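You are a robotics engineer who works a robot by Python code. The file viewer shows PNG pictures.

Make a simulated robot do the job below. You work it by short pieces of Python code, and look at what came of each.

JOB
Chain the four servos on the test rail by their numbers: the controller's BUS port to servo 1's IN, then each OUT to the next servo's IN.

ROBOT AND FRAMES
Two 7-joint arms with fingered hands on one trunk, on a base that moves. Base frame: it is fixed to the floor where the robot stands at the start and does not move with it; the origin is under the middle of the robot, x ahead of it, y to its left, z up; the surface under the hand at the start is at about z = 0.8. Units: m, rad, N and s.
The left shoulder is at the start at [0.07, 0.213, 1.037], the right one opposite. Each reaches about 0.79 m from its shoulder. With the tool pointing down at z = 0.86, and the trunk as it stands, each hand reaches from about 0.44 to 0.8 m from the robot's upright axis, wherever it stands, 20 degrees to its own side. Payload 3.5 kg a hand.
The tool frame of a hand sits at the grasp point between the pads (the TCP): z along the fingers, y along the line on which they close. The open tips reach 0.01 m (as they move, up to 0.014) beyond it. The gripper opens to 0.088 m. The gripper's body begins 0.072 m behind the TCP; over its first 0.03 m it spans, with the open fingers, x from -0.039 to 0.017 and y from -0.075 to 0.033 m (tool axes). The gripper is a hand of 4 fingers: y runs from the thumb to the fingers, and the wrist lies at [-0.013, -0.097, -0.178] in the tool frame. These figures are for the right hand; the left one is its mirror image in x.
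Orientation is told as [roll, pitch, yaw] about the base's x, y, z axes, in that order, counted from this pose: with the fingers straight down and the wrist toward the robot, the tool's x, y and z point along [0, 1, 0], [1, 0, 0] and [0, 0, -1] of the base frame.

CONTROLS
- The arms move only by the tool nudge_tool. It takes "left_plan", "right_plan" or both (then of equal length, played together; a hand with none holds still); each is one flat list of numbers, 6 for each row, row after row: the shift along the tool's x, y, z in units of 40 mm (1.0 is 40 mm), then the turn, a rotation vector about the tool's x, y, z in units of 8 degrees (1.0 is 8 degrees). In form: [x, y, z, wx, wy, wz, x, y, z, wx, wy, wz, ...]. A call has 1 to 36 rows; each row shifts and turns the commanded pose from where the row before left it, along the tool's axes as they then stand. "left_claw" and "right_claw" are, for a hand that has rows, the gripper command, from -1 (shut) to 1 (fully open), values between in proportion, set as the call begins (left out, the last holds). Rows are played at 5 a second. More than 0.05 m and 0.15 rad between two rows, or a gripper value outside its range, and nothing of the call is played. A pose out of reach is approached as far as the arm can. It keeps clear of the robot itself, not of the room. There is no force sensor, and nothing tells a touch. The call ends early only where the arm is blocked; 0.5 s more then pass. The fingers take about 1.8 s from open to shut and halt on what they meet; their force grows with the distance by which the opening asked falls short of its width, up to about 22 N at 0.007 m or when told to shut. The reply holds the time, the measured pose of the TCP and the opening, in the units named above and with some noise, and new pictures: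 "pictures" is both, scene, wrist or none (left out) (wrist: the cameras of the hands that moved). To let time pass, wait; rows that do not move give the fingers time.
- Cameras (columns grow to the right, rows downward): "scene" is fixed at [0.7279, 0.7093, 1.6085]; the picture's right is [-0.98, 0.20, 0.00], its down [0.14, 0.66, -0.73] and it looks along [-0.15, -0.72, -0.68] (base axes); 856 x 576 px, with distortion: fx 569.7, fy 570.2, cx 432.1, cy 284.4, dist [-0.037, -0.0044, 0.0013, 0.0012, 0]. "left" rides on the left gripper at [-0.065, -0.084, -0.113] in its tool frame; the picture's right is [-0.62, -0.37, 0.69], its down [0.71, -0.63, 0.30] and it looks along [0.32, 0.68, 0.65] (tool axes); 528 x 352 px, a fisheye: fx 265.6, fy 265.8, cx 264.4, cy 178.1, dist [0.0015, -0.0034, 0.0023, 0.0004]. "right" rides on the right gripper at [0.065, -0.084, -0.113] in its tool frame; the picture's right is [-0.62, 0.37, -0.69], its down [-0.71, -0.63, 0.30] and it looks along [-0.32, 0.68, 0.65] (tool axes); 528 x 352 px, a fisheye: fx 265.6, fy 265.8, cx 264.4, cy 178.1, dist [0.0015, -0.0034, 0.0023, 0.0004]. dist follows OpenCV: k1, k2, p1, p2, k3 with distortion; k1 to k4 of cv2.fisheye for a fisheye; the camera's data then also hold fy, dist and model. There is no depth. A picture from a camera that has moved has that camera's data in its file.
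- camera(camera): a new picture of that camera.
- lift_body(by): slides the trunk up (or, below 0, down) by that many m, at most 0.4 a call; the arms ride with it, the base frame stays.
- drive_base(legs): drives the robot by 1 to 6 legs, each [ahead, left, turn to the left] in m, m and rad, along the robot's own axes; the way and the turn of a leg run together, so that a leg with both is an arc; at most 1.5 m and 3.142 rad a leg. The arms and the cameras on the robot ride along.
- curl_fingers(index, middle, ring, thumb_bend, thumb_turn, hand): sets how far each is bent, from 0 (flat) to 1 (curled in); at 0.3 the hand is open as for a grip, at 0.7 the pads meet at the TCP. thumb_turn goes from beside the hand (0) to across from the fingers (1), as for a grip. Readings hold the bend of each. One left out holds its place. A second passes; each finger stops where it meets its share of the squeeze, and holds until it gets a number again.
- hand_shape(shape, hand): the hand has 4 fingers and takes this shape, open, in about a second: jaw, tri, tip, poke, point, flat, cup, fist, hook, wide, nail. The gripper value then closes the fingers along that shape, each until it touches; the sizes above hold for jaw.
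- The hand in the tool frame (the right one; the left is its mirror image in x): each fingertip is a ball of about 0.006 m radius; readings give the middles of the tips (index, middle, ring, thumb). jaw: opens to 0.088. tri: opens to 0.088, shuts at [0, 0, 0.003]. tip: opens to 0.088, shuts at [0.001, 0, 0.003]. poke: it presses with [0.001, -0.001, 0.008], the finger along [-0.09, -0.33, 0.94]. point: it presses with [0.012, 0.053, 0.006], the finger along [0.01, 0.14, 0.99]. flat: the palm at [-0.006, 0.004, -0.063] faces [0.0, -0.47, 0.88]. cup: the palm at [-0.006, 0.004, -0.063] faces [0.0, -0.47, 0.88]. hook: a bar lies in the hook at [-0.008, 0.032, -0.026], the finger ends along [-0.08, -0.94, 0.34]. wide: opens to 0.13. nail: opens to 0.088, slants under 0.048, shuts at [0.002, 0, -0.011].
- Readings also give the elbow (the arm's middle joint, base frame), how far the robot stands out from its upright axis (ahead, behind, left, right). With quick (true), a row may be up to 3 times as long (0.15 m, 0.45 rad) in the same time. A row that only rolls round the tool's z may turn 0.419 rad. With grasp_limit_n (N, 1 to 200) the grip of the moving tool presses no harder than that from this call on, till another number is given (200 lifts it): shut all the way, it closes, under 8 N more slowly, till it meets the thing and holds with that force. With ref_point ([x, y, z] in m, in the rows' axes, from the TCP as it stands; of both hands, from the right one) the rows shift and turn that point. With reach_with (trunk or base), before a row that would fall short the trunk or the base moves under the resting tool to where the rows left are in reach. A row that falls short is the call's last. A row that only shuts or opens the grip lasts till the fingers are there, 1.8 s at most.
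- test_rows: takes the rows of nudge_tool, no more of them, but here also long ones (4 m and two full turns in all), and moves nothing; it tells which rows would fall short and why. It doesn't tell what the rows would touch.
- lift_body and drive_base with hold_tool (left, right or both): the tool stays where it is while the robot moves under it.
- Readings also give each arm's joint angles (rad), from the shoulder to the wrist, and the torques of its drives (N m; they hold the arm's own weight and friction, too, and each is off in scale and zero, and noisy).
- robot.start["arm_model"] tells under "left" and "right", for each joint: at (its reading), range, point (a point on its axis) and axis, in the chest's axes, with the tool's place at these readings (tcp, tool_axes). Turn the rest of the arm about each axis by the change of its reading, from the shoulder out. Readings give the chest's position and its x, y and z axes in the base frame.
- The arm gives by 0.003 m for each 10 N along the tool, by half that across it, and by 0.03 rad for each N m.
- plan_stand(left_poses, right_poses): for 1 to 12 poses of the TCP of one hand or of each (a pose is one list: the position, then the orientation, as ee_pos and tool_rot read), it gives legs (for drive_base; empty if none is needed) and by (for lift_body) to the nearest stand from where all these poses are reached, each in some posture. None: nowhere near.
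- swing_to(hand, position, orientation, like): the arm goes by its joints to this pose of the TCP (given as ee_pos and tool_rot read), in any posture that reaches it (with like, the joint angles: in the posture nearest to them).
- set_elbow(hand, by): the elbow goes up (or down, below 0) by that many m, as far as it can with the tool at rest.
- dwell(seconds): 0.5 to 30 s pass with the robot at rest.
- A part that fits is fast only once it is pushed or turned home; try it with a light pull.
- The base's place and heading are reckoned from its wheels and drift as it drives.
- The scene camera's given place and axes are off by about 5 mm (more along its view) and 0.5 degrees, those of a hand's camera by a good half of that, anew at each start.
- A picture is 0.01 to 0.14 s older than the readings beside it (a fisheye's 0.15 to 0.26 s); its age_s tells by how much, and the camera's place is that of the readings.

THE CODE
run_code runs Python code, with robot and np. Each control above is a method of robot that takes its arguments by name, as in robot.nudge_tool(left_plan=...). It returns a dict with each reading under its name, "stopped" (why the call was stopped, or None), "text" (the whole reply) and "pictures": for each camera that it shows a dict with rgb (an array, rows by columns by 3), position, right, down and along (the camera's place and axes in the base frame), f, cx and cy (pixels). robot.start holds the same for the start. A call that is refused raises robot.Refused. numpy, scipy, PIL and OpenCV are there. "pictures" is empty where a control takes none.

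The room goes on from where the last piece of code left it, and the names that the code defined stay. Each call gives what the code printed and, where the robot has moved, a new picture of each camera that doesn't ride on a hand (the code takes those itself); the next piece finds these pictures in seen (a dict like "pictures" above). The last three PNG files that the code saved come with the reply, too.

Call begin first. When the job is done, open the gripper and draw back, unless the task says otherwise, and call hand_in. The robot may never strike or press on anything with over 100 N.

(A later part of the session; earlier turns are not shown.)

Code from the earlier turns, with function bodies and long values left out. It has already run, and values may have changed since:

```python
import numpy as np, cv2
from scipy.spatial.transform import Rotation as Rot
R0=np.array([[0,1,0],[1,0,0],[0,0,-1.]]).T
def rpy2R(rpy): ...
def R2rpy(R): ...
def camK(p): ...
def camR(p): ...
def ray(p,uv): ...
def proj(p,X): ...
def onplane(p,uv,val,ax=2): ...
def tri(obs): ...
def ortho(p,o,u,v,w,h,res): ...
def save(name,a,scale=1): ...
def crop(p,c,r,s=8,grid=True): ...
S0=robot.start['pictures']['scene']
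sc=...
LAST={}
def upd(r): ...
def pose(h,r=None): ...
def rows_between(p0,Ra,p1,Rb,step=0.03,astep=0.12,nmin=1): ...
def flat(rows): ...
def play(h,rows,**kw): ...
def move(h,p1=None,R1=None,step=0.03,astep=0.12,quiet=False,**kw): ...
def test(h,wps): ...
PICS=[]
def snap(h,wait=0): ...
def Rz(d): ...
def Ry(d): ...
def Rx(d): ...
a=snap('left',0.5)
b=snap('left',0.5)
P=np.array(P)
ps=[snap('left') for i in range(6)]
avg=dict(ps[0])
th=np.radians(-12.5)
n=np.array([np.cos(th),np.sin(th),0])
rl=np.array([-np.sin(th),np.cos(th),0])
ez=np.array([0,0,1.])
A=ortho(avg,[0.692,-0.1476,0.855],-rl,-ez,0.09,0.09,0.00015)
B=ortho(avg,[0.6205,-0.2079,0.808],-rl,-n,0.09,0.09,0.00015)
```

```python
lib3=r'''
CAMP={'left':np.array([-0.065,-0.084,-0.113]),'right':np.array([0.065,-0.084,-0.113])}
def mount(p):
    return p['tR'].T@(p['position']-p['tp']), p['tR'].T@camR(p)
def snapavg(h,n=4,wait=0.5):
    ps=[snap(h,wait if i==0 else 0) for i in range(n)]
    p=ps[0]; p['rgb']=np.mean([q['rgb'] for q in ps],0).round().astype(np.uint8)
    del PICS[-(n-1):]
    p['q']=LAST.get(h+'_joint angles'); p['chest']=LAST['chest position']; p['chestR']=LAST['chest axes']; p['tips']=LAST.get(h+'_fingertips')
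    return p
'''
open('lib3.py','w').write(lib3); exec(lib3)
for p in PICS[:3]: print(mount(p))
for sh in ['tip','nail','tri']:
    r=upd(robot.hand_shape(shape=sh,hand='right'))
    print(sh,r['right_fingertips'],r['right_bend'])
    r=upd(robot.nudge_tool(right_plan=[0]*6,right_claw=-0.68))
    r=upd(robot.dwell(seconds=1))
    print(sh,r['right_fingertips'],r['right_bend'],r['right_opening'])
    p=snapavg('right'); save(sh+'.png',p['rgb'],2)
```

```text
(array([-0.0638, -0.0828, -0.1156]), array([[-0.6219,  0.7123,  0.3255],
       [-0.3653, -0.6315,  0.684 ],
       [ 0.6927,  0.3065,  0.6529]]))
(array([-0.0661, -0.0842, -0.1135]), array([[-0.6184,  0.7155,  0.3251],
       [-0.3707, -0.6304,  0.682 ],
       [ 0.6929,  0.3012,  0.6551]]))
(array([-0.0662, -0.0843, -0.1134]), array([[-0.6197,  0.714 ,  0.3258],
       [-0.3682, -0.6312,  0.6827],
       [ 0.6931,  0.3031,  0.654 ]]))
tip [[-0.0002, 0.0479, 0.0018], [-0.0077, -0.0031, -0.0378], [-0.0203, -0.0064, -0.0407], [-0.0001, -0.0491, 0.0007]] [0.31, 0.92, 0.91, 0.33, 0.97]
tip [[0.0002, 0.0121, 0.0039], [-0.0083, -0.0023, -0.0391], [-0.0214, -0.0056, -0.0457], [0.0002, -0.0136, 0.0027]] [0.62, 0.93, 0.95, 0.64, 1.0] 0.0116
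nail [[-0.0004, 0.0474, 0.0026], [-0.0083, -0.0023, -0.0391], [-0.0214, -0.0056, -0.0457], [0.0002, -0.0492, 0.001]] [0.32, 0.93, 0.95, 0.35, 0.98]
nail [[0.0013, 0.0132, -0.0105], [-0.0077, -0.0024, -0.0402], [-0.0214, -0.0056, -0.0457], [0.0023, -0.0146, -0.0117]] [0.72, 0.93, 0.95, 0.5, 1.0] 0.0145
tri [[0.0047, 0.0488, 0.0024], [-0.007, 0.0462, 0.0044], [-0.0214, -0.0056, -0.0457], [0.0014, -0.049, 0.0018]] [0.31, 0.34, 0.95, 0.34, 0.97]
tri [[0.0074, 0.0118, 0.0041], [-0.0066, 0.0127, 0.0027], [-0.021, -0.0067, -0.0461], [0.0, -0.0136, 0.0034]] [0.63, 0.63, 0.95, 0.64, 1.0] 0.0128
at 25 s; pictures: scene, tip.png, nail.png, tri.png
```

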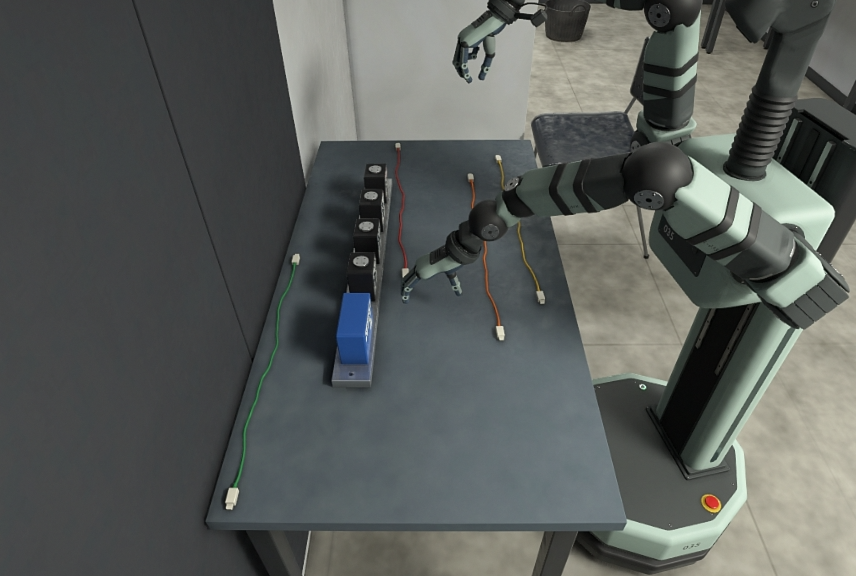

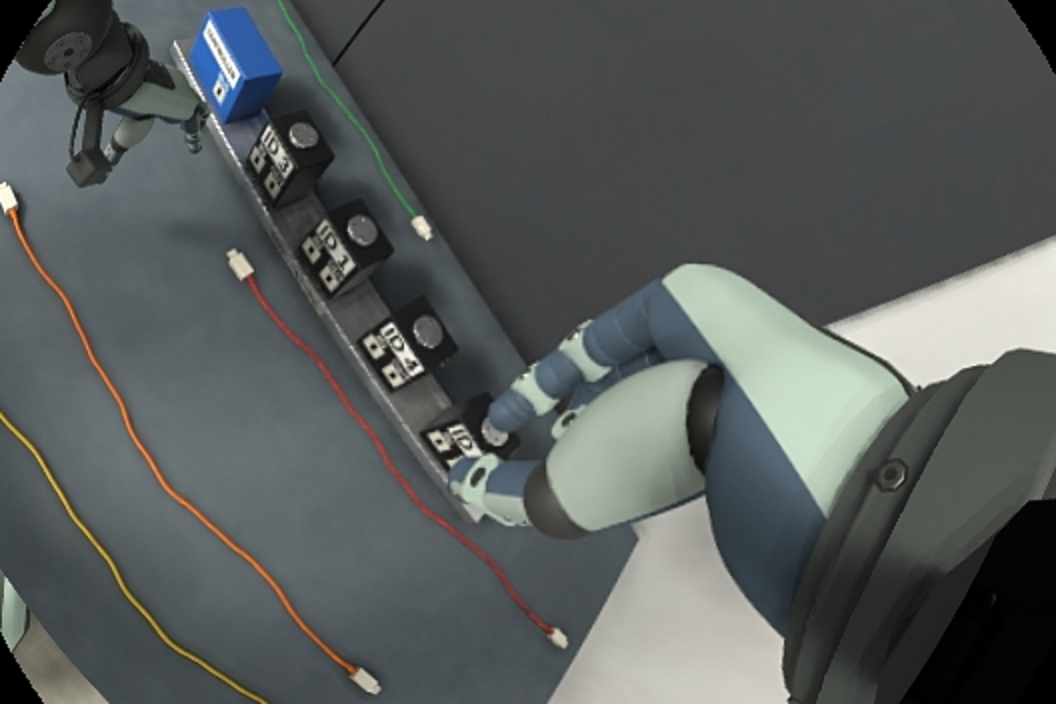

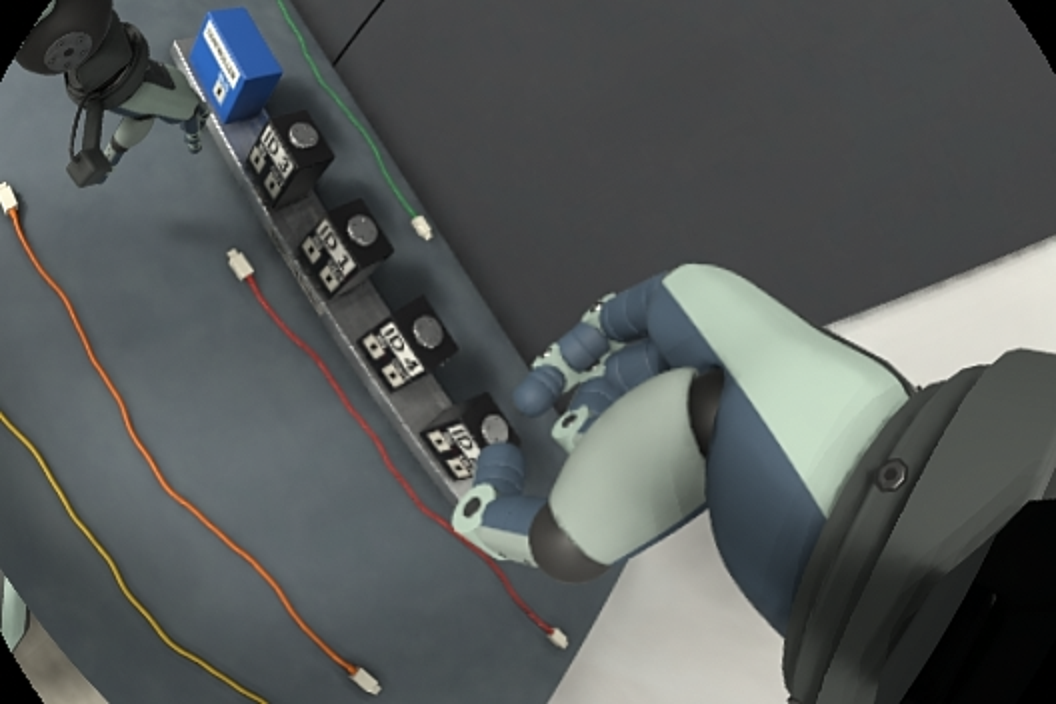

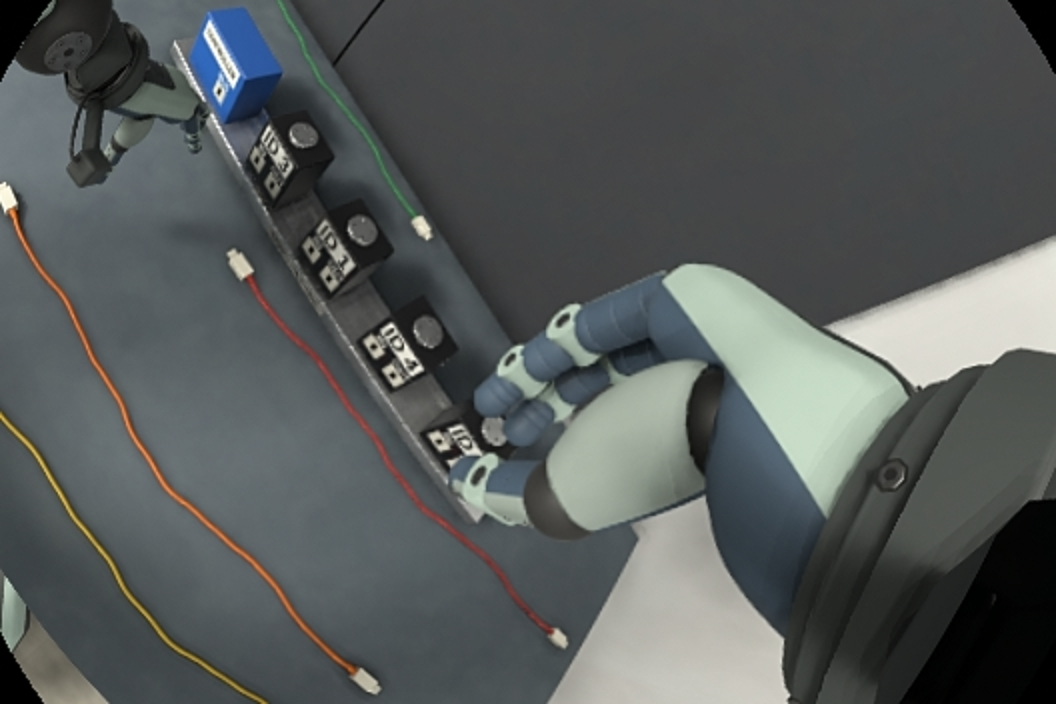

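```python
lib4=r'''
AM=robot.start['arm_model']
def _rot(a,t):
    K=np.array([[0,-a[2],a[1]],[a[2],0,-a[0]],[-a[1],a[0],0]]); return np.eye(3)+np.sin(t)*K+(1-np.cos(t))*K@K
ARM={}
for h in ('left','right'):
    m=AM[h]; ax=np.array(m['axis']); ax/=np.linalg.norm(ax,axis=1)[:,None]
    T=np.array(m['tool_axes']).T; U,S_,V=np.linalg.svd(T)
    ARM[h]=dict(at=np.array(m['at']),rng=np.array(m['range']),pt=np.array(m['point']),ax=ax,tcp=np.array(m['tcp']),R=U@V)
def fk(h,q,full=False):
    m=ARM[h]; R=np.eye(3); t=np.zeros(3); pts=[];axs=[]
    for i in range(7):
        pts.append(R@m['pt'][i]+t); axs.append(R@m['ax'][i])
        Ri=_rot(m['ax'][i],q[i]-m['at'][i]); t=t+R@(m['pt'][i]-Ri@m['pt'][i]); R=R@Ri
    p=R@m['tcp']+t; R=R@m['R']
    return (p,R,np.array(pts),np.array(axs)) if full else (p,R)
def chest(r=None):
    r=r or LAST
    U,S_,V=np.linalg.svd(np.array(r['chest axes']).T)
    return np.array(r['chest position']),U@V
def fkb(h,q=None,ch=None):
    c,C=ch or chest(); p,R=fk(h,LAST[h+'_joint angles'] if q is None else q); return c+C@p,C@R
def ik(h,p,R,q0,ch=None,it=60,mar=0.03):
    c,C=ch or chest(); p=C.T@(np.array(p)-c); R=C.T@R
    lo=ARM[h]['rng'][:,0]+mar; hi=ARM[h]['rng'][:,1]-mar
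    q=np.clip(np.array(q0,float),lo,hi)
    for k in range(it):
        pp,RR,pts,axs=fk(h,q,True)
        e=np.r_[p-pp,0.2*Rot.from_matrix(R@RR.T).as_rotvec()]
        if np.linalg.norm(e)<2e-4: break
        J=np.r_[np.cross(axs,pp-pts).T,0.2*axs.T]
        free=np.ones(7,bool)
        for _ in range(3):
            Jf=J*free; dq=Jf.T@np.linalg.solve(Jf@Jf.T+1e-4*np.eye(6),e)
            bad=((q<=lo+1e-6)&(dq<0))|((q>=hi-1e-6)&(dq>0))
            if not bad.any(): break
            free&=~bad
        dq*=min(1,0.4/max(1e-9,np.abs(dq).max())); q=np.clip(q+dq,lo,hi)
    return q,np.linalg.norm(e)
def margin(h,q): return np.min(np.minimum(q-ARM[h]['rng'][:,0],ARM[h]['rng'][:,1]-q))
def iks(h,p,R,n=25,ch=None,seed=0):
    rs=np.random.RandomState(seed); out=[]; c,C=ch or chest()
    for i in range(n):
        q0=rs.uniform(ARM[h]['rng'][:,0],ARM[h]['rng'][:,1])
        q,e=ik(h,p,R,q0,ch)
        if e<1e-3:
            pts=fk(h,q,True)[2]@C.T+c; out.append((margin(h,q),q,pts[3],pts[5]))
    return sorted(out,key=lambda t:-t[0])
MOUNT={'left':np.array([[-0.62,-0.37,0.69],[0.715,-0.63,0.304],[0.324,0.683,0.654]]).T,'right':np.array([[-0.62,0.37,-0.69],[-0.715,-0.63,0.304],[-0.324,0.683,0.654]]).T}
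for h in MOUNT:
    U,S_,V=np.linalg.svd(MOUNT[h]); MOUNT[h]=U@V
def lookpose(h,C,X,off=35,roll=0):
    d=np.array(X,float)-C; d/=np.linalg.norm(d)
    s=np.cross(d,[0,0,1.]); s/=np.linalg.norm(s); up=np.cross(s,d)
    up=_rot(d,np.radians(roll))@up
    o=np.radians(off); al=np.cos(o)*d+np.sin(o)*up; dn=np.sin(o)*d-np.cos(o)*up
    ri=dn if h=='left' else -dn
    Rc=np.array([ri,np.cross(al,ri),al]).T
    R=Rc@MOUNT[h].T
    return np.array(C)-R@CAMP[h],R
'''
open('lib4.py','w').write(lib4); exec(lib4)
for h in ('left','right'):
    p,R=fkb(h); print(p,pose(h)[0],R2rpy(R),LAST[h+'_tool_rot'])
X=np.array([0.464,0.012,0.803])
C=X+np.array([0.03,0.075,0.05])
p,R=lookpose('left',C,X,30); print(p,R2rpy(R),R)
for o in iks('left',p,R)[:5]: print(o)
print(test('left',[([0.5,-0.05,0.97],R),(p,R)]))
```

```text
[ 0.5757 -0.0742  0.8634] [ 0.5785 -0.0758  0.8623] [-0.0011 -0.0041 -0.2045] [-0.002, -0.002, -0.206]
[ 0.4289 -0.3575  1.1627] [ 0.432  -0.3591  1.1615] [ 0.0005 -0.0006 -0.0003] [0.0, 0.003, -0.001]
[ 0.4634 -0.0646  0.8415] [ 0.7088 -0.3562 -2.6884] [[ 0.5364 -0.8426  0.047 ]
 [-0.5831 -0.4103 -0.7011]
 [ 0.6101  0.3487 -0.7115]]
(np.float64(0.690030449913295), array([ 1.7474,  0.2886,  0.8359,  1.3119, -0.464 , -1.0623, -2.2633]), array([0.3583, 0.2761, 1.068 ]), array([0.5434, 0.0925, 0.9421]))
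(np.float64(0.67572921749119), array([ 1.7554,  0.2743,  0.7976,  1.3021, -0.5366, -1.0544, -2.2151]), array([0.3589, 0.2727, 1.0696]), array([0.5432, 0.0926, 0.9421]))
(np.float64(0.6674127511335989), array([ 1.7581,  0.266 ,  0.7785,  1.2946, -0.5739, -1.0513, -2.1903]), array([0.3592, 0.2706, 1.0701]), array([0.5434, 0.0925, 0.942 ]))
(np.float64(0.5049781970563862), array([ 1.6966,  0.3448,  1.0269,  1.3415, -0.1059, -1.0814, -2.497 ]), array([0.3561, 0.2891, 1.0574]), array([0.5434, 0.0925, 0.942 ]))
(np.float64(0.31985694197173875), array([ 1.7753,  0.1121,  0.4677,  1.1336, -1.1462, -0.9262, -1.797 ]), array([0.3642, 0.2327, 1.0709]), array([0.5433, 0.0925, 0.942 ]))
every row is in reach
left fingertips at the last pose, as now bent (base frame): [[0.419, -0.084, 0.854], [0.426, -0.093, 0.862], [0.433, -0.099, 0.873], [0.505, -0.046, 0.823]]
at 25 s; pictures: scene
```

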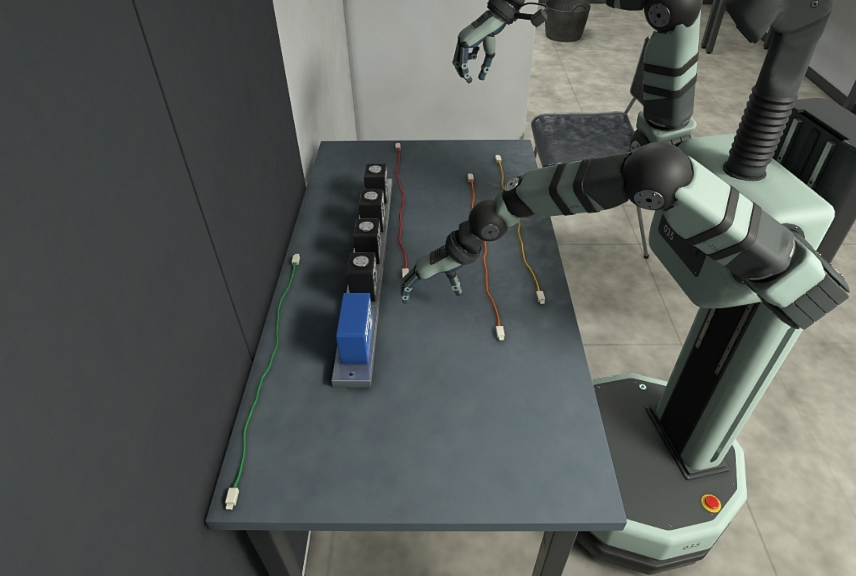

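```python
upd(robot.hand_shape(shape='tri',hand='left'))
move('left',[0.52,-0.05,0.97],left_claw=-0.5)
move('left',p+[0,0,0.08],R)
a=snapavg('left')
move('left',p,R)
b=snapavg('left')
save('a.png',a['rgb'],2);save('b.png',b['rgb'],2)
save('c.png',np.hstack([crop(a,proj(a,X),45,7),crop(b,proj(b,X),45,7)]))
print(mount(a)[0],mount(b)[0],LAST['left_joint angles'])
```

```text
left at [ 0.5215 -0.0517  0.9688] err mm [ 1.5 -1.7 -1.2] deg [0.1 0.1 0.1] open 0.0221 t 27.1
left at [ 0.4619 -0.063   0.9227] err mm [-1.5  1.6  1.2] deg [ 0.2 -0.  -0.4] open 0.0221 t 31.9
left at [ 0.4642 -0.0658  0.8434] err mm [ 0.8 -1.2  1.9] deg [ 0.2  0.1 -0.2] open 0.0221 t 33.5
[-0.0647 -0.0858 -0.1141] [-0.0641 -0.0851 -0.1123] [1.784, 0.183, 0.604, 1.223, -0.901, -0.997, -1.967]
at 34 s; pictures: scene, a.png, b.png, c.png
```

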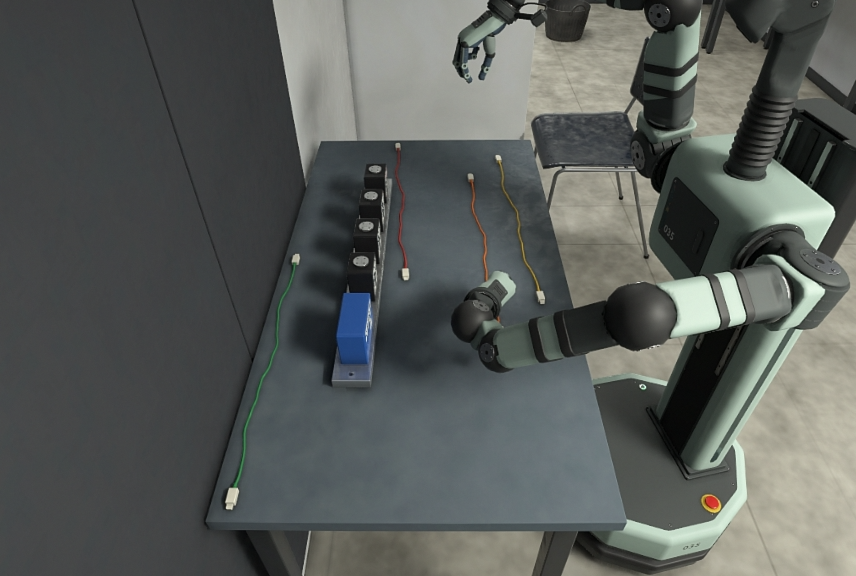

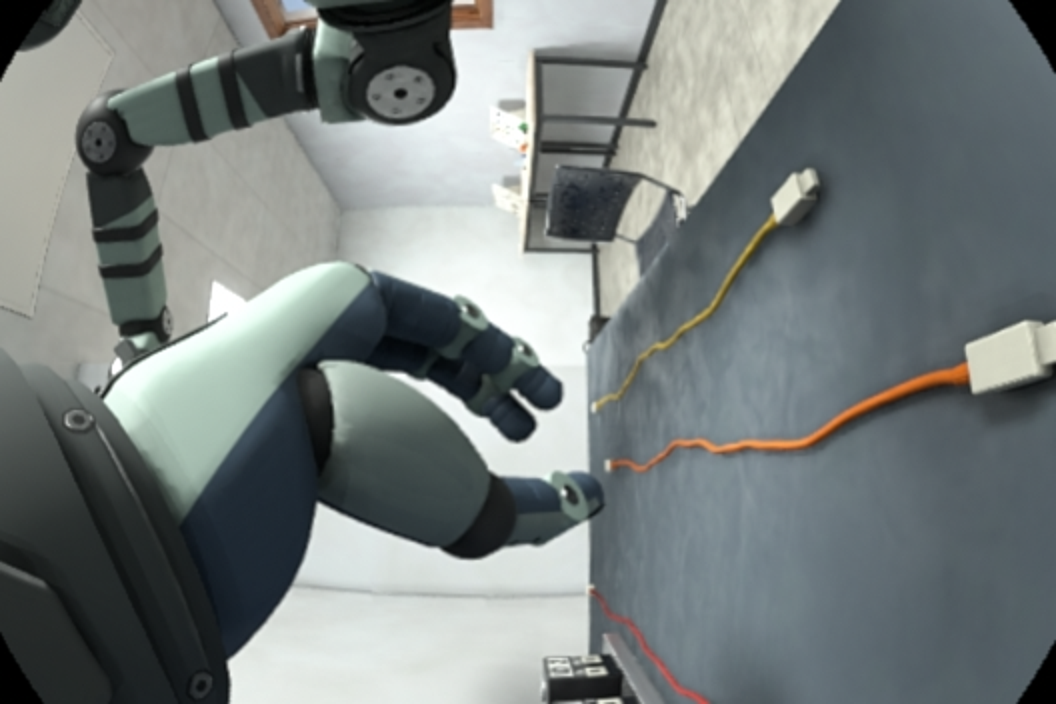

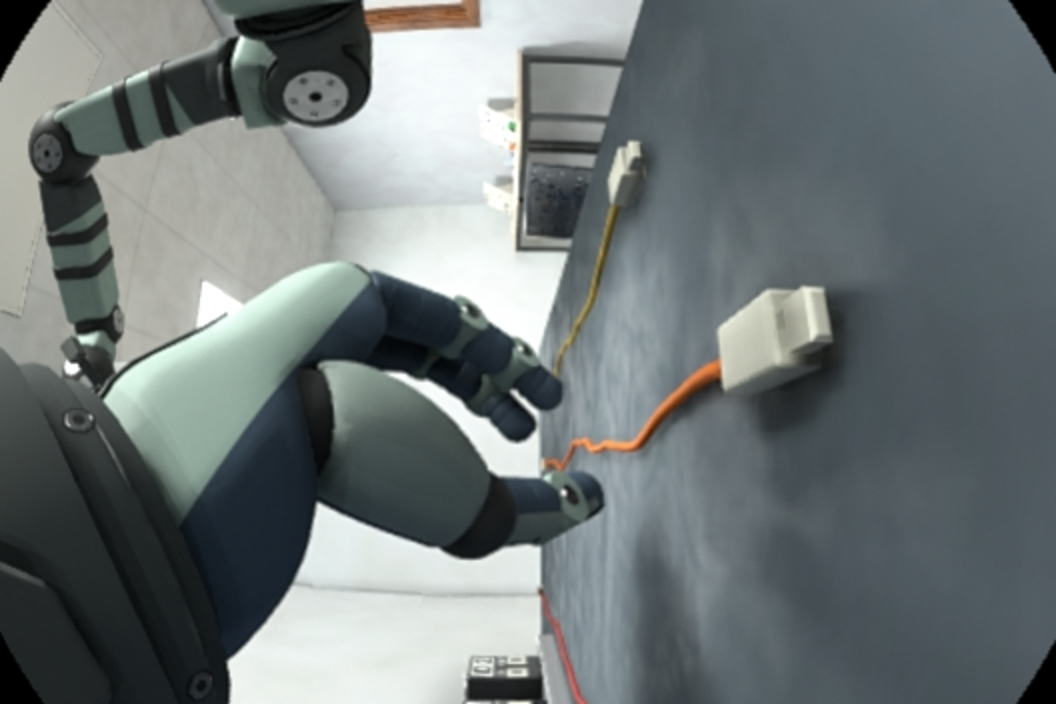

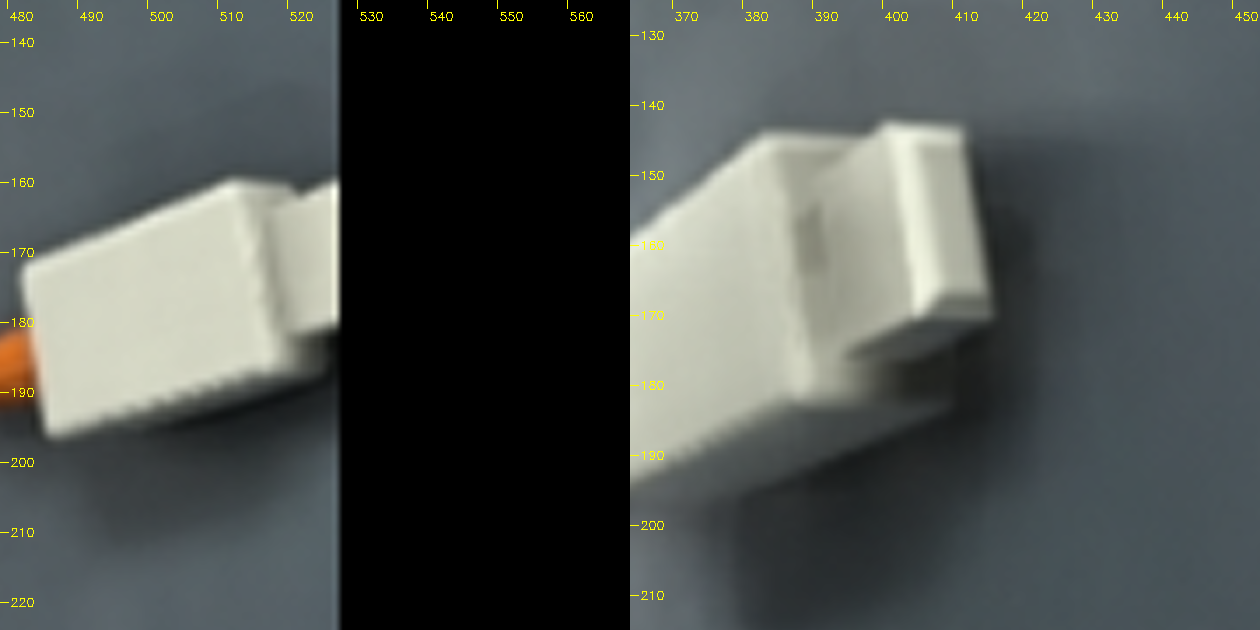

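```python
V=[a,b]
X,e=tri([(a,(512,160)),(b,(383.3,144))]);print(X,e)
X=np.array([0.462,0.012,0.805])
for dC,off in [([0.0,0.07,0.04],33),([-0.04,0.05,0.06],40)]:
    C=X+np.array(dC); p,R=lookpose('left',C,X,off); print(p)
    move('left',p,R); V.append(snapavg('left'))
save('c.png',np.hstack([crop(v,proj(v,X),50,7) for v in V[2:]]))
save('b.png',V[-1]['rgb'],2)
```

```text
[0.4552 0.014  0.8126] [array([-0.1,  0.6]), array([ 0.1, -0.9])]
[ 0.4899 -0.0705  0.8469]
left at [ 0.4921 -0.0691  0.8449] err mm [ 2.2  1.4 -2. ] deg [-0.3 -0.   0.1] open 0.0221 t 36.0
[ 0.5386 -0.0391  0.8499]
left at [ 0.5346 -0.0389  0.8511] err mm [-4.   0.2  1.2] deg [-0.1 -0.1  0.3] open 0.0221 t 38.1
at 39 s; pictures: scene, c.png, b.png
```

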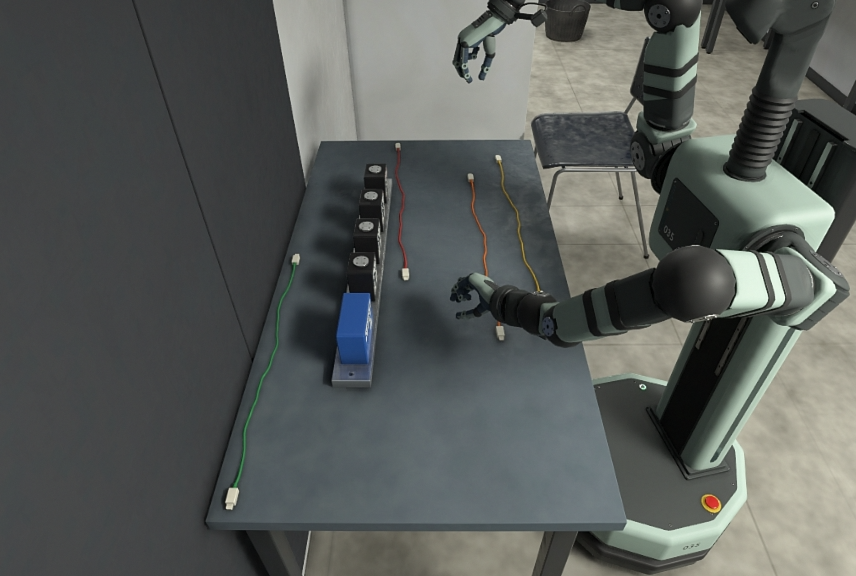

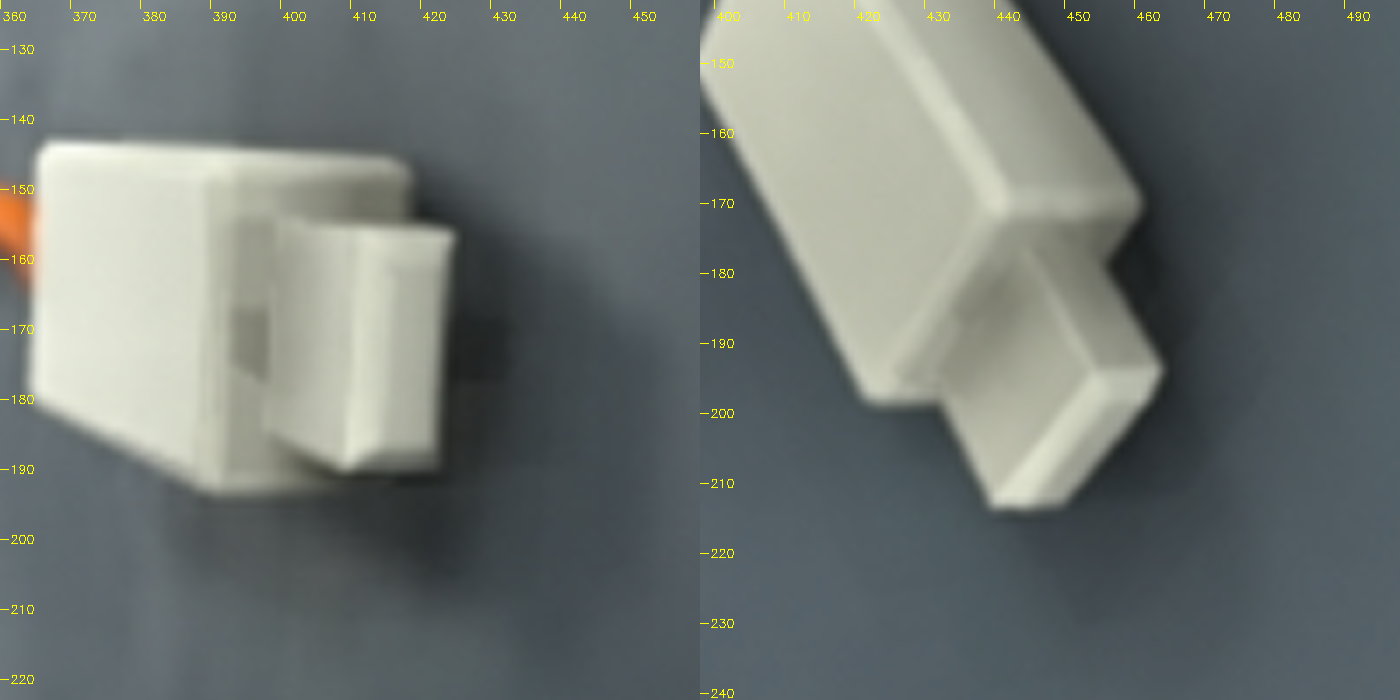

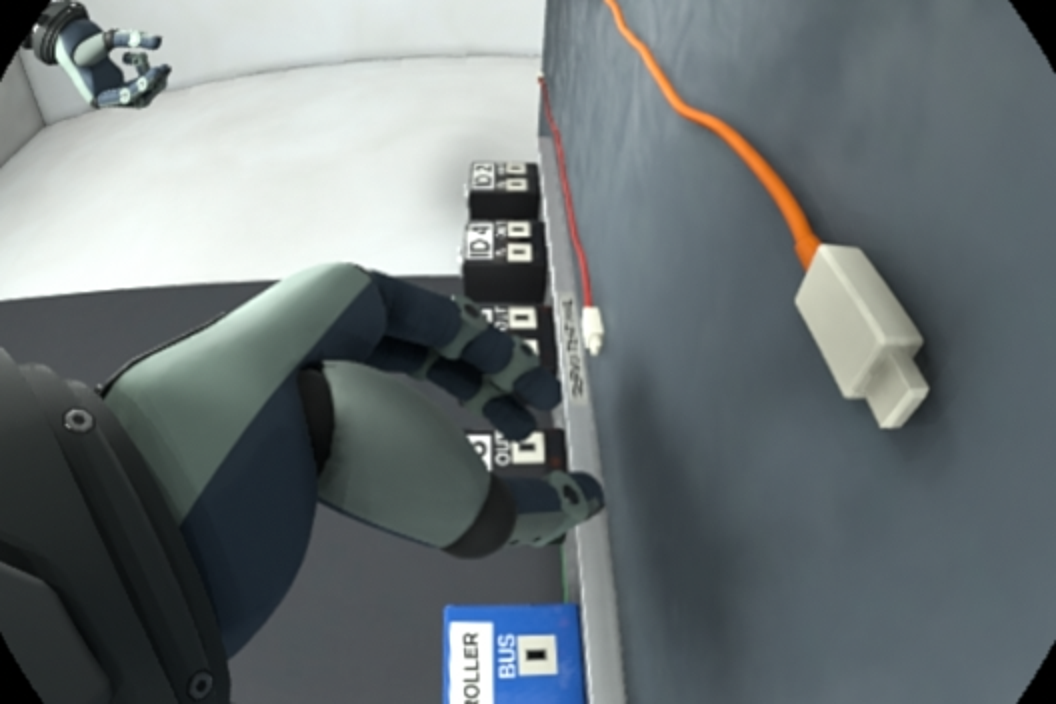

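```python
for v in V:
    ch=chest({'chest position':v['chest'],'chest axes':v['chestR']})
    pf,Rf=fkb('left',v['q'],ch)
    Rc=camR(v)@MOUNT['left'].T; pc=v['position']-Rc@CAMP['left']
    print('tcp-fk',np.round((v['tp']-pf)*1e3,1),'cam-fk',np.round((pc-pf)*1e3,1),'rot',np.degrees(Rot.from_matrix(Rf.T@v['tR']).as_rotvec()).round(2),np.degrees(Rot.from_matrix(Rf.T@Rc).as_rotvec()).round(2),v['chest'])
# small steps
for i in range(8):
    r=upd(robot.nudge_tool(left_plan=flat([list(pose('left')[1].T@np.array([0,0,0.005])/0.04)+[0,0,0]]),pictures='wrist'))
    v=r['pictures']['left'];Rc=camR(v)@MOUNT['left'].T; pc=v['position']-Rc@CAMP['left']
    r2=upd(robot.dwell(seconds=0.5)); v=snap('left'); Rc=camR(v)@MOUNT['left'].T; pc2=v['position']-Rc@CAMP['left']
    print(r['left_ee_pos'],r2['left_ee_pos'],pc,pc2,fkb('left')[0],r2['left_tool_rot'],R2rpy(Rc))
```

```text
tcp-fk [ 0.  -1.4 -1.5] cam-fk [ 1.5 -0.1 -0.9] rot [-0.1  -0.07 -0.11] [-0.17  0.06 -0.04] [0.0047, -0.0009, 1.0372]
tcp-fk [-0.1 -1.  -0.6] cam-fk [ 1.1 -1.5 -0.7] rot [-0.09 -0.11 -0.2 ] [-0.21 -0.06 -0.14] [0.0047, -0.001, 1.0372]
tcp-fk [ 3.9 -0.9 -1.8] cam-fk [ 3.3 -0.5 -1.1] rot [-0.06 -0.23 -0.14] [-0.09 -0.08 -0.15] [0.0019, -0.0001, 1.0355]
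tcp-fk [ 3.2 -0.9 -0.7] cam-fk [ 3.1 -2.2 -1.1] rot [ 0.04 -0.07 -0.05] [-0.   -0.01 -0.07] [0.0017, -0.0002, 1.0355]
[0.5351, -0.0402, 0.855] [0.535, -0.0405, 0.8553] [ 0.5349 -0.0409  0.8544] [ 0.5348 -0.0412  0.8548] [ 0.5315 -0.0388  0.8559] [0.694, -0.342, -1.626] [ 0.6951 -0.3437 -1.6257]
[0.536, -0.0408, 0.8598] [0.5362, -0.0407, 0.8597] [ 0.5355 -0.041   0.8604] [ 0.5358 -0.0409  0.8603] [ 0.5323 -0.0398  0.8618] [0.694, -0.342, -1.626] [ 0.6956 -0.3411 -1.6277]
[0.5344, -0.0407, 0.8639] [0.5342, -0.0408, 0.864] [ 0.535  -0.0399  0.8659] [ 0.5349 -0.04    0.866 ] [ 0.532  -0.0389  0.8669] [0.694, -0.342, -1.626] [ 0.6964 -0.3425 -1.6268]
[0.5335, -0.0398, 0.869] [0.5334, -0.0399, 0.8692] [ 0.5332 -0.0397  0.8694] [ 0.5331 -0.0398  0.8695] [ 0.5307 -0.0382  0.8713] [0.694, -0.342, -1.626] [ 0.694  -0.3434 -1.6264]
[0.5345, -0.039, 0.8756] [0.5347, -0.0391, 0.8754] [ 0.5343 -0.0402  0.8761] [ 0.5344 -0.0403  0.876 ] [ 0.5304 -0.0377  0.8764] [0.694, -0.343, -1.627] [ 0.696  -0.3423 -1.6272]
[0.5351, -0.0402, 0.8799] [0.5358, -0.0392, 0.8793] [ 0.535  -0.0409  0.8807] [ 0.5357 -0.0391  0.8807] [ 0.5315 -0.0378  0.8812] [0.694, -0.343, -1.627] [ 0.6958 -0.3431 -1.6278]
[0.5349, -0.0396, 0.8838] [0.5351, -0.0395, 0.8838] [ 0.535  -0.0389  0.8854] [ 0.5353 -0.0388  0.8854] [ 0.5319 -0.0379  0.8858] [0.694, -0.343, -1.627] [ 0.6959 -0.3446 -1.6269]
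[0.5343, -0.0388, 0.8889] [0.5344, -0.0387, 0.8889] [ 0.5329 -0.0392  0.8918] [ 0.533  -0.0391  0.8918] [ 0.5308 -0.0383  0.8912] [0.694, -0.343, -1.627] [ 0.6964 -0.3428 -1.628 ]
at 48 s; pictures: scene
```

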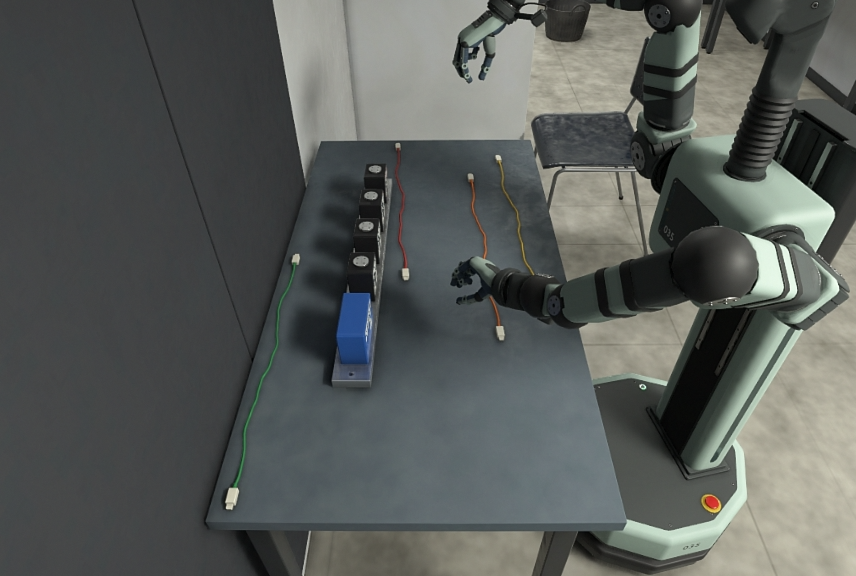

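```python
X=np.array([0.692,-0.1476,0.845])
C=X-0.115*n+0.045*ez
p,R=lookpose('left',C,X,42); print(p,R2rpy(R))
print(test('left',[(p+[-0.1,0.03,0.04],R),(p,R)]))
print(onplane(S0,[(646,257),(621,199)],0.0))
```

```text
[ 0.7273 -0.1269  0.9373] [ 1.0304 -0.627  -1.1096]
every row is in reach
left fingertips at the last pose, as now bent (base frame): [[0.735, -0.145, 0.943], [0.738, -0.135, 0.953], [0.689, -0.115, 0.97], [0.724, -0.115, 0.928]]
[[-0.5813 -0.9855  0.    ]
 [-0.6713 -1.4273  0.    ]]
at 48 s; pictures: scene
```

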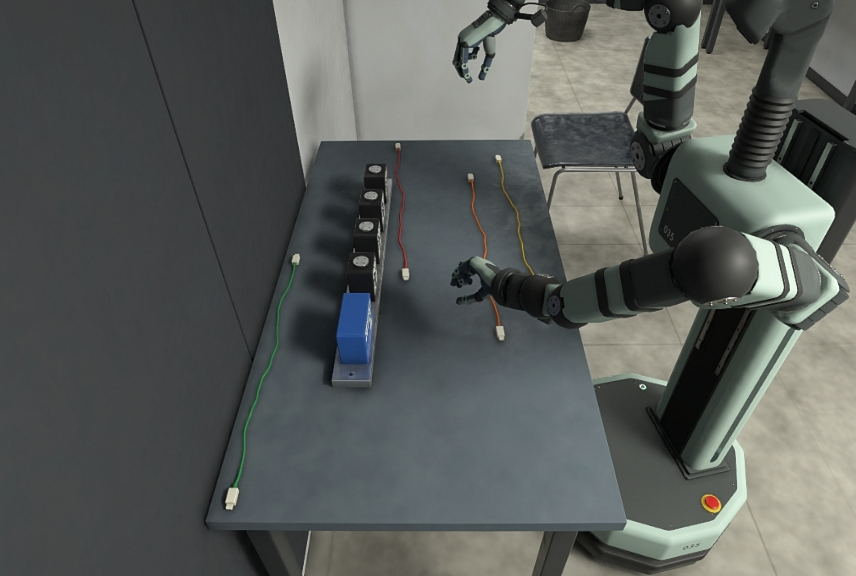

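```python
move('left',p+[-0.13,0.03,0.03],R)
W=[snapavg('left')]
move('left',p,R)
W.append(snapavg('left'))
move('left',p+0.085*rl,R)
W.append(snapavg('left'))
save('a.png',W[1]['rgb'],2);save('b.png',W[2]['rgb'],2)
save('c.png',crop(W[1],proj(W[1],X),70,8))
```

```text
left at [ 0.5979 -0.0982  0.9676] err mm [ 0.6 -1.3  0.3] deg [ 0.4 -0.4  0. ] open 0.0221 t 50.0
left at [ 0.724  -0.1262  0.9375] err mm [-3.3  0.7  0.2] deg [-0.1 -0.1 -0. ] open 0.0221 t 52.0
left at [ 0.7451 -0.0441  0.9404] err mm [-0.6 -0.2  3.1] deg [0.  0.3 0. ] open 0.0221 t 54.2
at 55 s; pictures: scene, a.png, b.png, c.png
```

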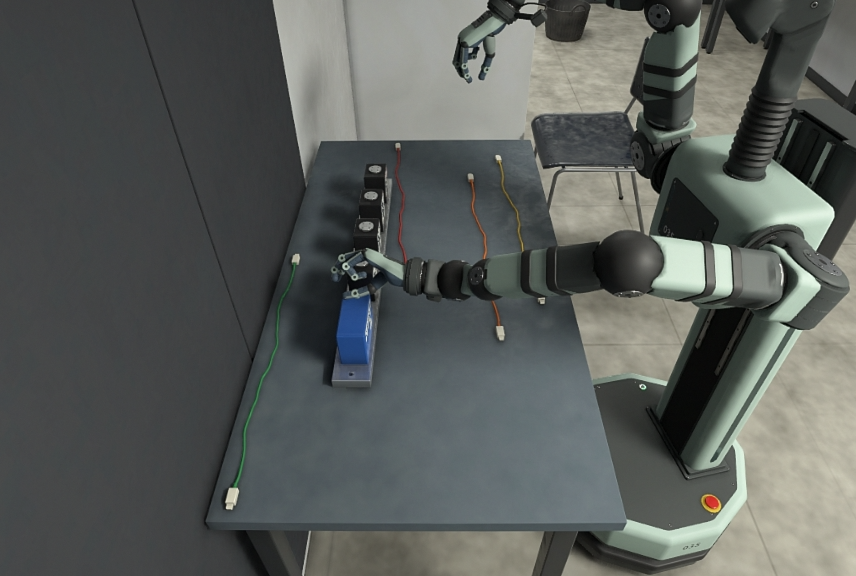

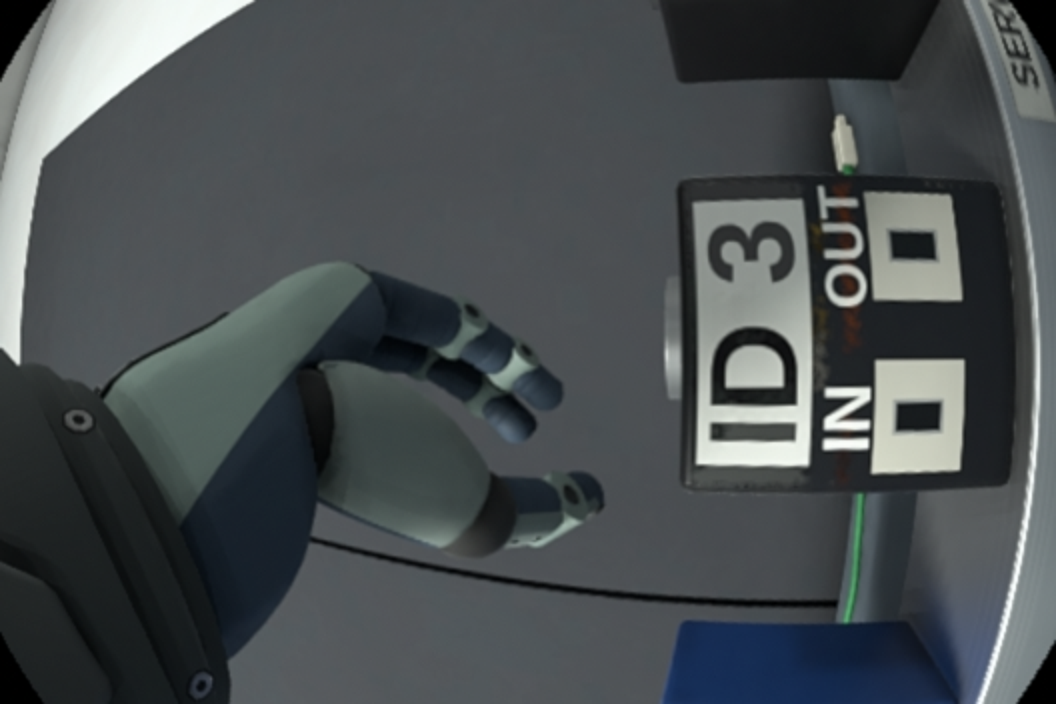

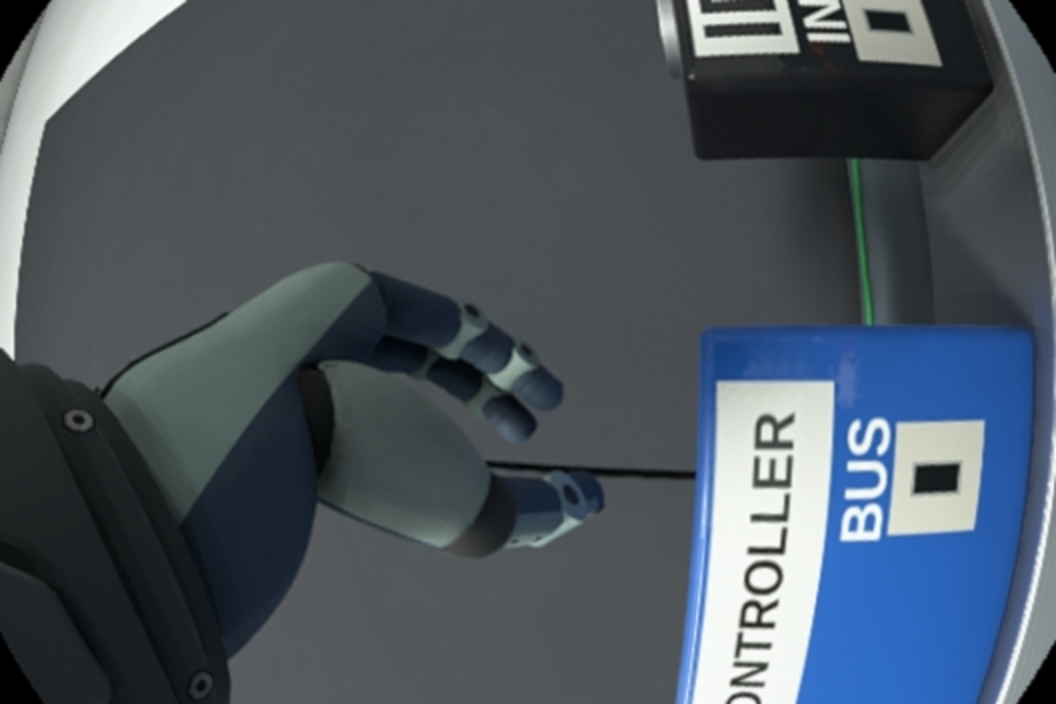

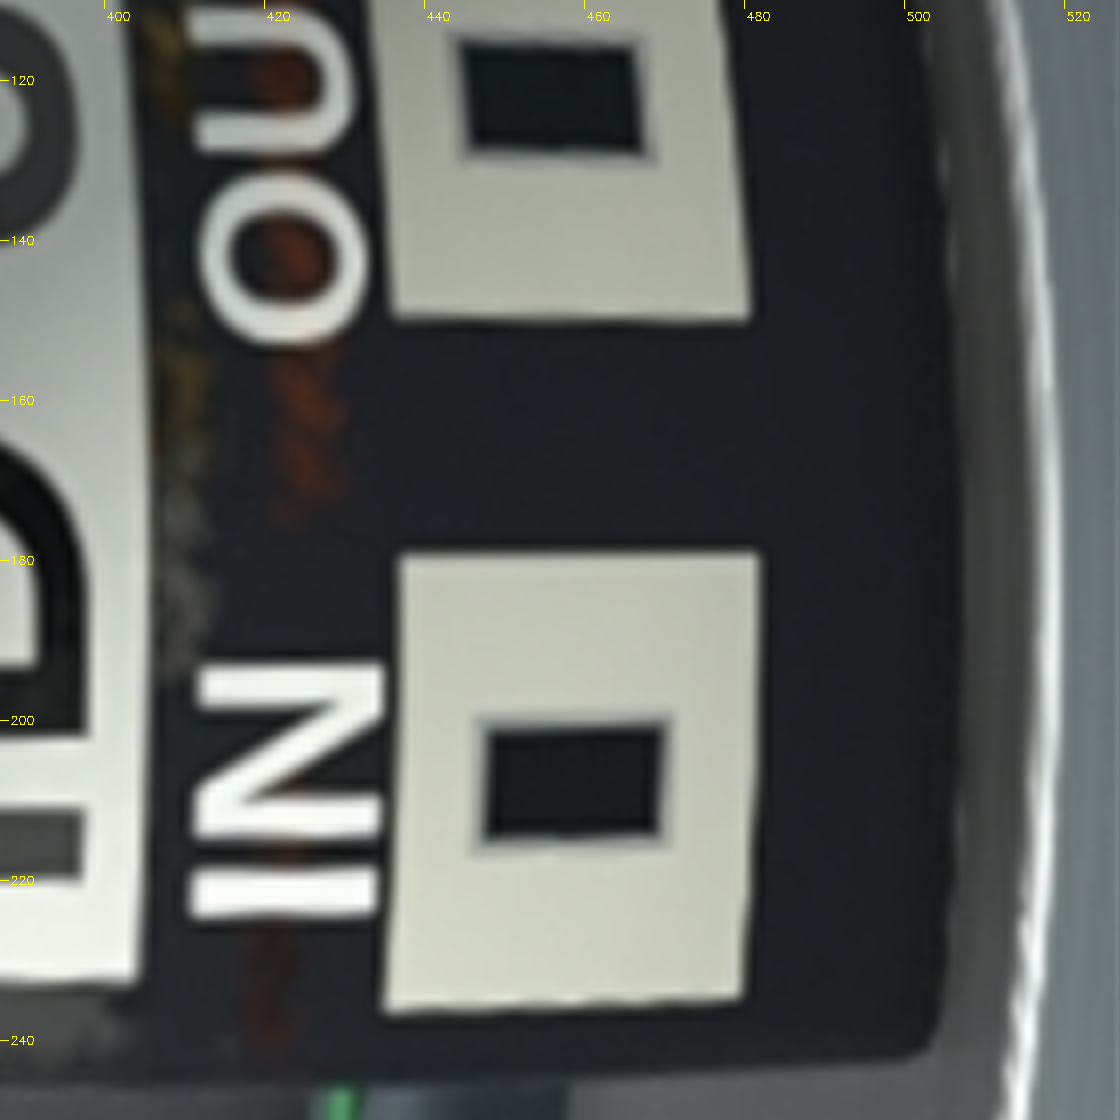

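```python
O3=np.array([0.696,-0.130,0.843])  # 3 IN, rough
def RP(d,s,z): return np.array([O3[0],O3[1],0])+d*n+s*rl+z*ez
def toRail(X): v=np.array(X)-[O3[0],O3[1],0]; return np.array([v@n,v@rl,v[2]])
def R_ins(h,phi,n_=None):
    nn=n if n_ is None else n_; rr=np.cross(ez,nn)
    f=np.radians(phi); sg=1 if h=='right' else -1
    z=nn*np.sin(f)+sg*rr*np.cos(f); y=-ez
    return np.array([np.cross(y,z),y,z]).T
def R_pick(h,a,phi):
    f=np.radians(phi); sg=1 if h=='right' else -1
    z=-ez*np.cos(f)+a*np.sin(f); x=sg*(a*np.cos(f)+ez*np.sin(f))
    return np.array([x,np.cross(z,x),z]).T
print('robot in rail frame',toRail([0,0,0]))
for k,v in sc.items(): print(k,toRail(onplane(S0,v,0.805)+[0.012,-0.014,0]))
print([toRail(onplane(S0,v,0.8)+[0.012,-0.014,0]) for v in [(206,523),(626,522),(321,141),(530,140)]])
import time;t0=time.time()
for dist in (0.55,0.65):
  for ds in (-0.15,0,0.15,0.3):
    for hz in (1.037,1.15):
        ch=(RP(-dist,0+ds,hz),Rz(-12.5))
        o=iks('right',RP(-0.014,0,0.843),R_ins('right',45),12,ch)
        print(dist,ds,hz,[(round(x[0],2),x[1].round(2),toRail(x[2]).round(2)) for x in o[:1]])
print(time.time()-t0)
```

```text
robot in rail frame [-0.7076 -0.0237  0.    ]
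green_far [ 0.1788 -0.1327  0.805 ]
green_near [0.1699 0.4165 0.805 ]
red_l [-0.063  -0.0871  0.805 ]
red_r [-0.0145 -0.6321  0.805 ]
or_l [-0.2526  0.0786  0.805 ]
or_r [-0.2132 -0.4718  0.805 ]
ye_l [-0.343  -0.0216  0.805 ]
ye_r [-0.2933 -0.5704  0.805 ]
[array([0.1993, 0.4549, 0.8   ]), array([-0.4106,  0.4419,  0.8   ]), array([ 0.2115, -0.6679,  0.8   ]), array([-0.3942, -0.683 ,  0.8   ])]
0.55 -0.15 1.037 [(np.float64(0.6), array([1.38, 0.2 , 1.61, 1.69, 0.71, 0.66, 1.88]), array([-0.19, -0.39,  0.98]))]
0.55 -0.15 1.15 [(np.float64(0.6), array([1.01, 0.2 , 1.64, 1.52, 0.34, 0.69, 1.36]), array([-0.23, -0.39,  1.  ]))]
0.55 0 1.037 [(np.float64(0.52), array([1.06, 0.65, 2.03, 1.99, 0.86, 0.58, 1.61]), array([-0.26, -0.37,  0.93]))]
0.55 0 1.15 [(np.float64(0.69), array([1.06, 0.66, 1.57, 1.82, 0.29, 0.51, 1.35]), array([-0.26, -0.37,  1.03]))]
0.55 0.15 1.037 [(np.float64(0.47), array([1.22, 1.15, 1.79, 2.05, 0.6 , 0.18, 1.49]), array([-0.34, -0.32,  0.99]))]
0.55 0.15 1.15 [(np.float64(0.67), array([ 1.82,  0.69,  0.33,  1.85, -0.44,  0.2 ,  1.66]), array([-0.25, -0.24,  1.18]))]
0.55 0.3 1.037 [(np.float64(0.7), array([ 1.29,  1.42,  1.69,  1.81,  0.56, -0.27,  1.26]), array([-0.41, -0.2 ,  1.02]))]
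0.55 0.3 1.15 [(np.float64(0.89), array([ 1.82,  1.08,  0.39,  1.63, -0.31, -0.27,  1.46]), array([-0.33, -0.17,  1.16]))]
0.65 -0.15 1.037 [(np.float64(0.49), array([1.41, 0.09, 1.62, 1.21, 0.61, 0.36, 1.64]), array([-0.29, -0.36,  0.99]))]
0.65 -0.15 1.15 [(np.float64(0.43), array([1.15, 0.03, 1.62, 1.  , 0.37, 0.33, 1.34]), array([-0.31, -0.34,  1.03]))]
0.65 0 1.037 [(np.float64(0.92), array([1.62, 0.52, 1.28, 1.57, 0.4 , 0.18, 1.77]), array([-0.31, -0.33,  1.04]))]
0.65 0 1.15 [(np.float64(0.88), array([1.14, 0.48, 1.62, 1.36, 0.37, 0.23, 1.32]), array([-0.33, -0.32,  1.04]))]
0.65 0.15 1.037 [(np.float64(0.92), array([ 1.45,  0.9 ,  1.54,  1.59,  0.53, -0.03,  1.45]), array([-0.38, -0.27,  1.01]))]
0.65 0.15 1.15 [(np.float64(1.1), array([ 1.46,  0.75,  1.03,  1.41,  0.03, -0.08,  1.53]), array([-0.35, -0.24,  1.11]))]
0.65 0.3 1.037 [(np.float64(1.08), array([ 1.67,  1.07,  1.19,  1.37,  0.39, -0.45,  1.35]), array([-0.42, -0.16,  1.04]))]
0.65 0.3 1.15 [(np.float64(1.12), array([ 1.36,  0.95,  1.18,  1.16,  0.11, -0.48,  1.32]), array([-0.4 , -0.14,  1.1 ]))]
2.7640786170959473
at 55 s; pictures: none, as the robot has not moved
```

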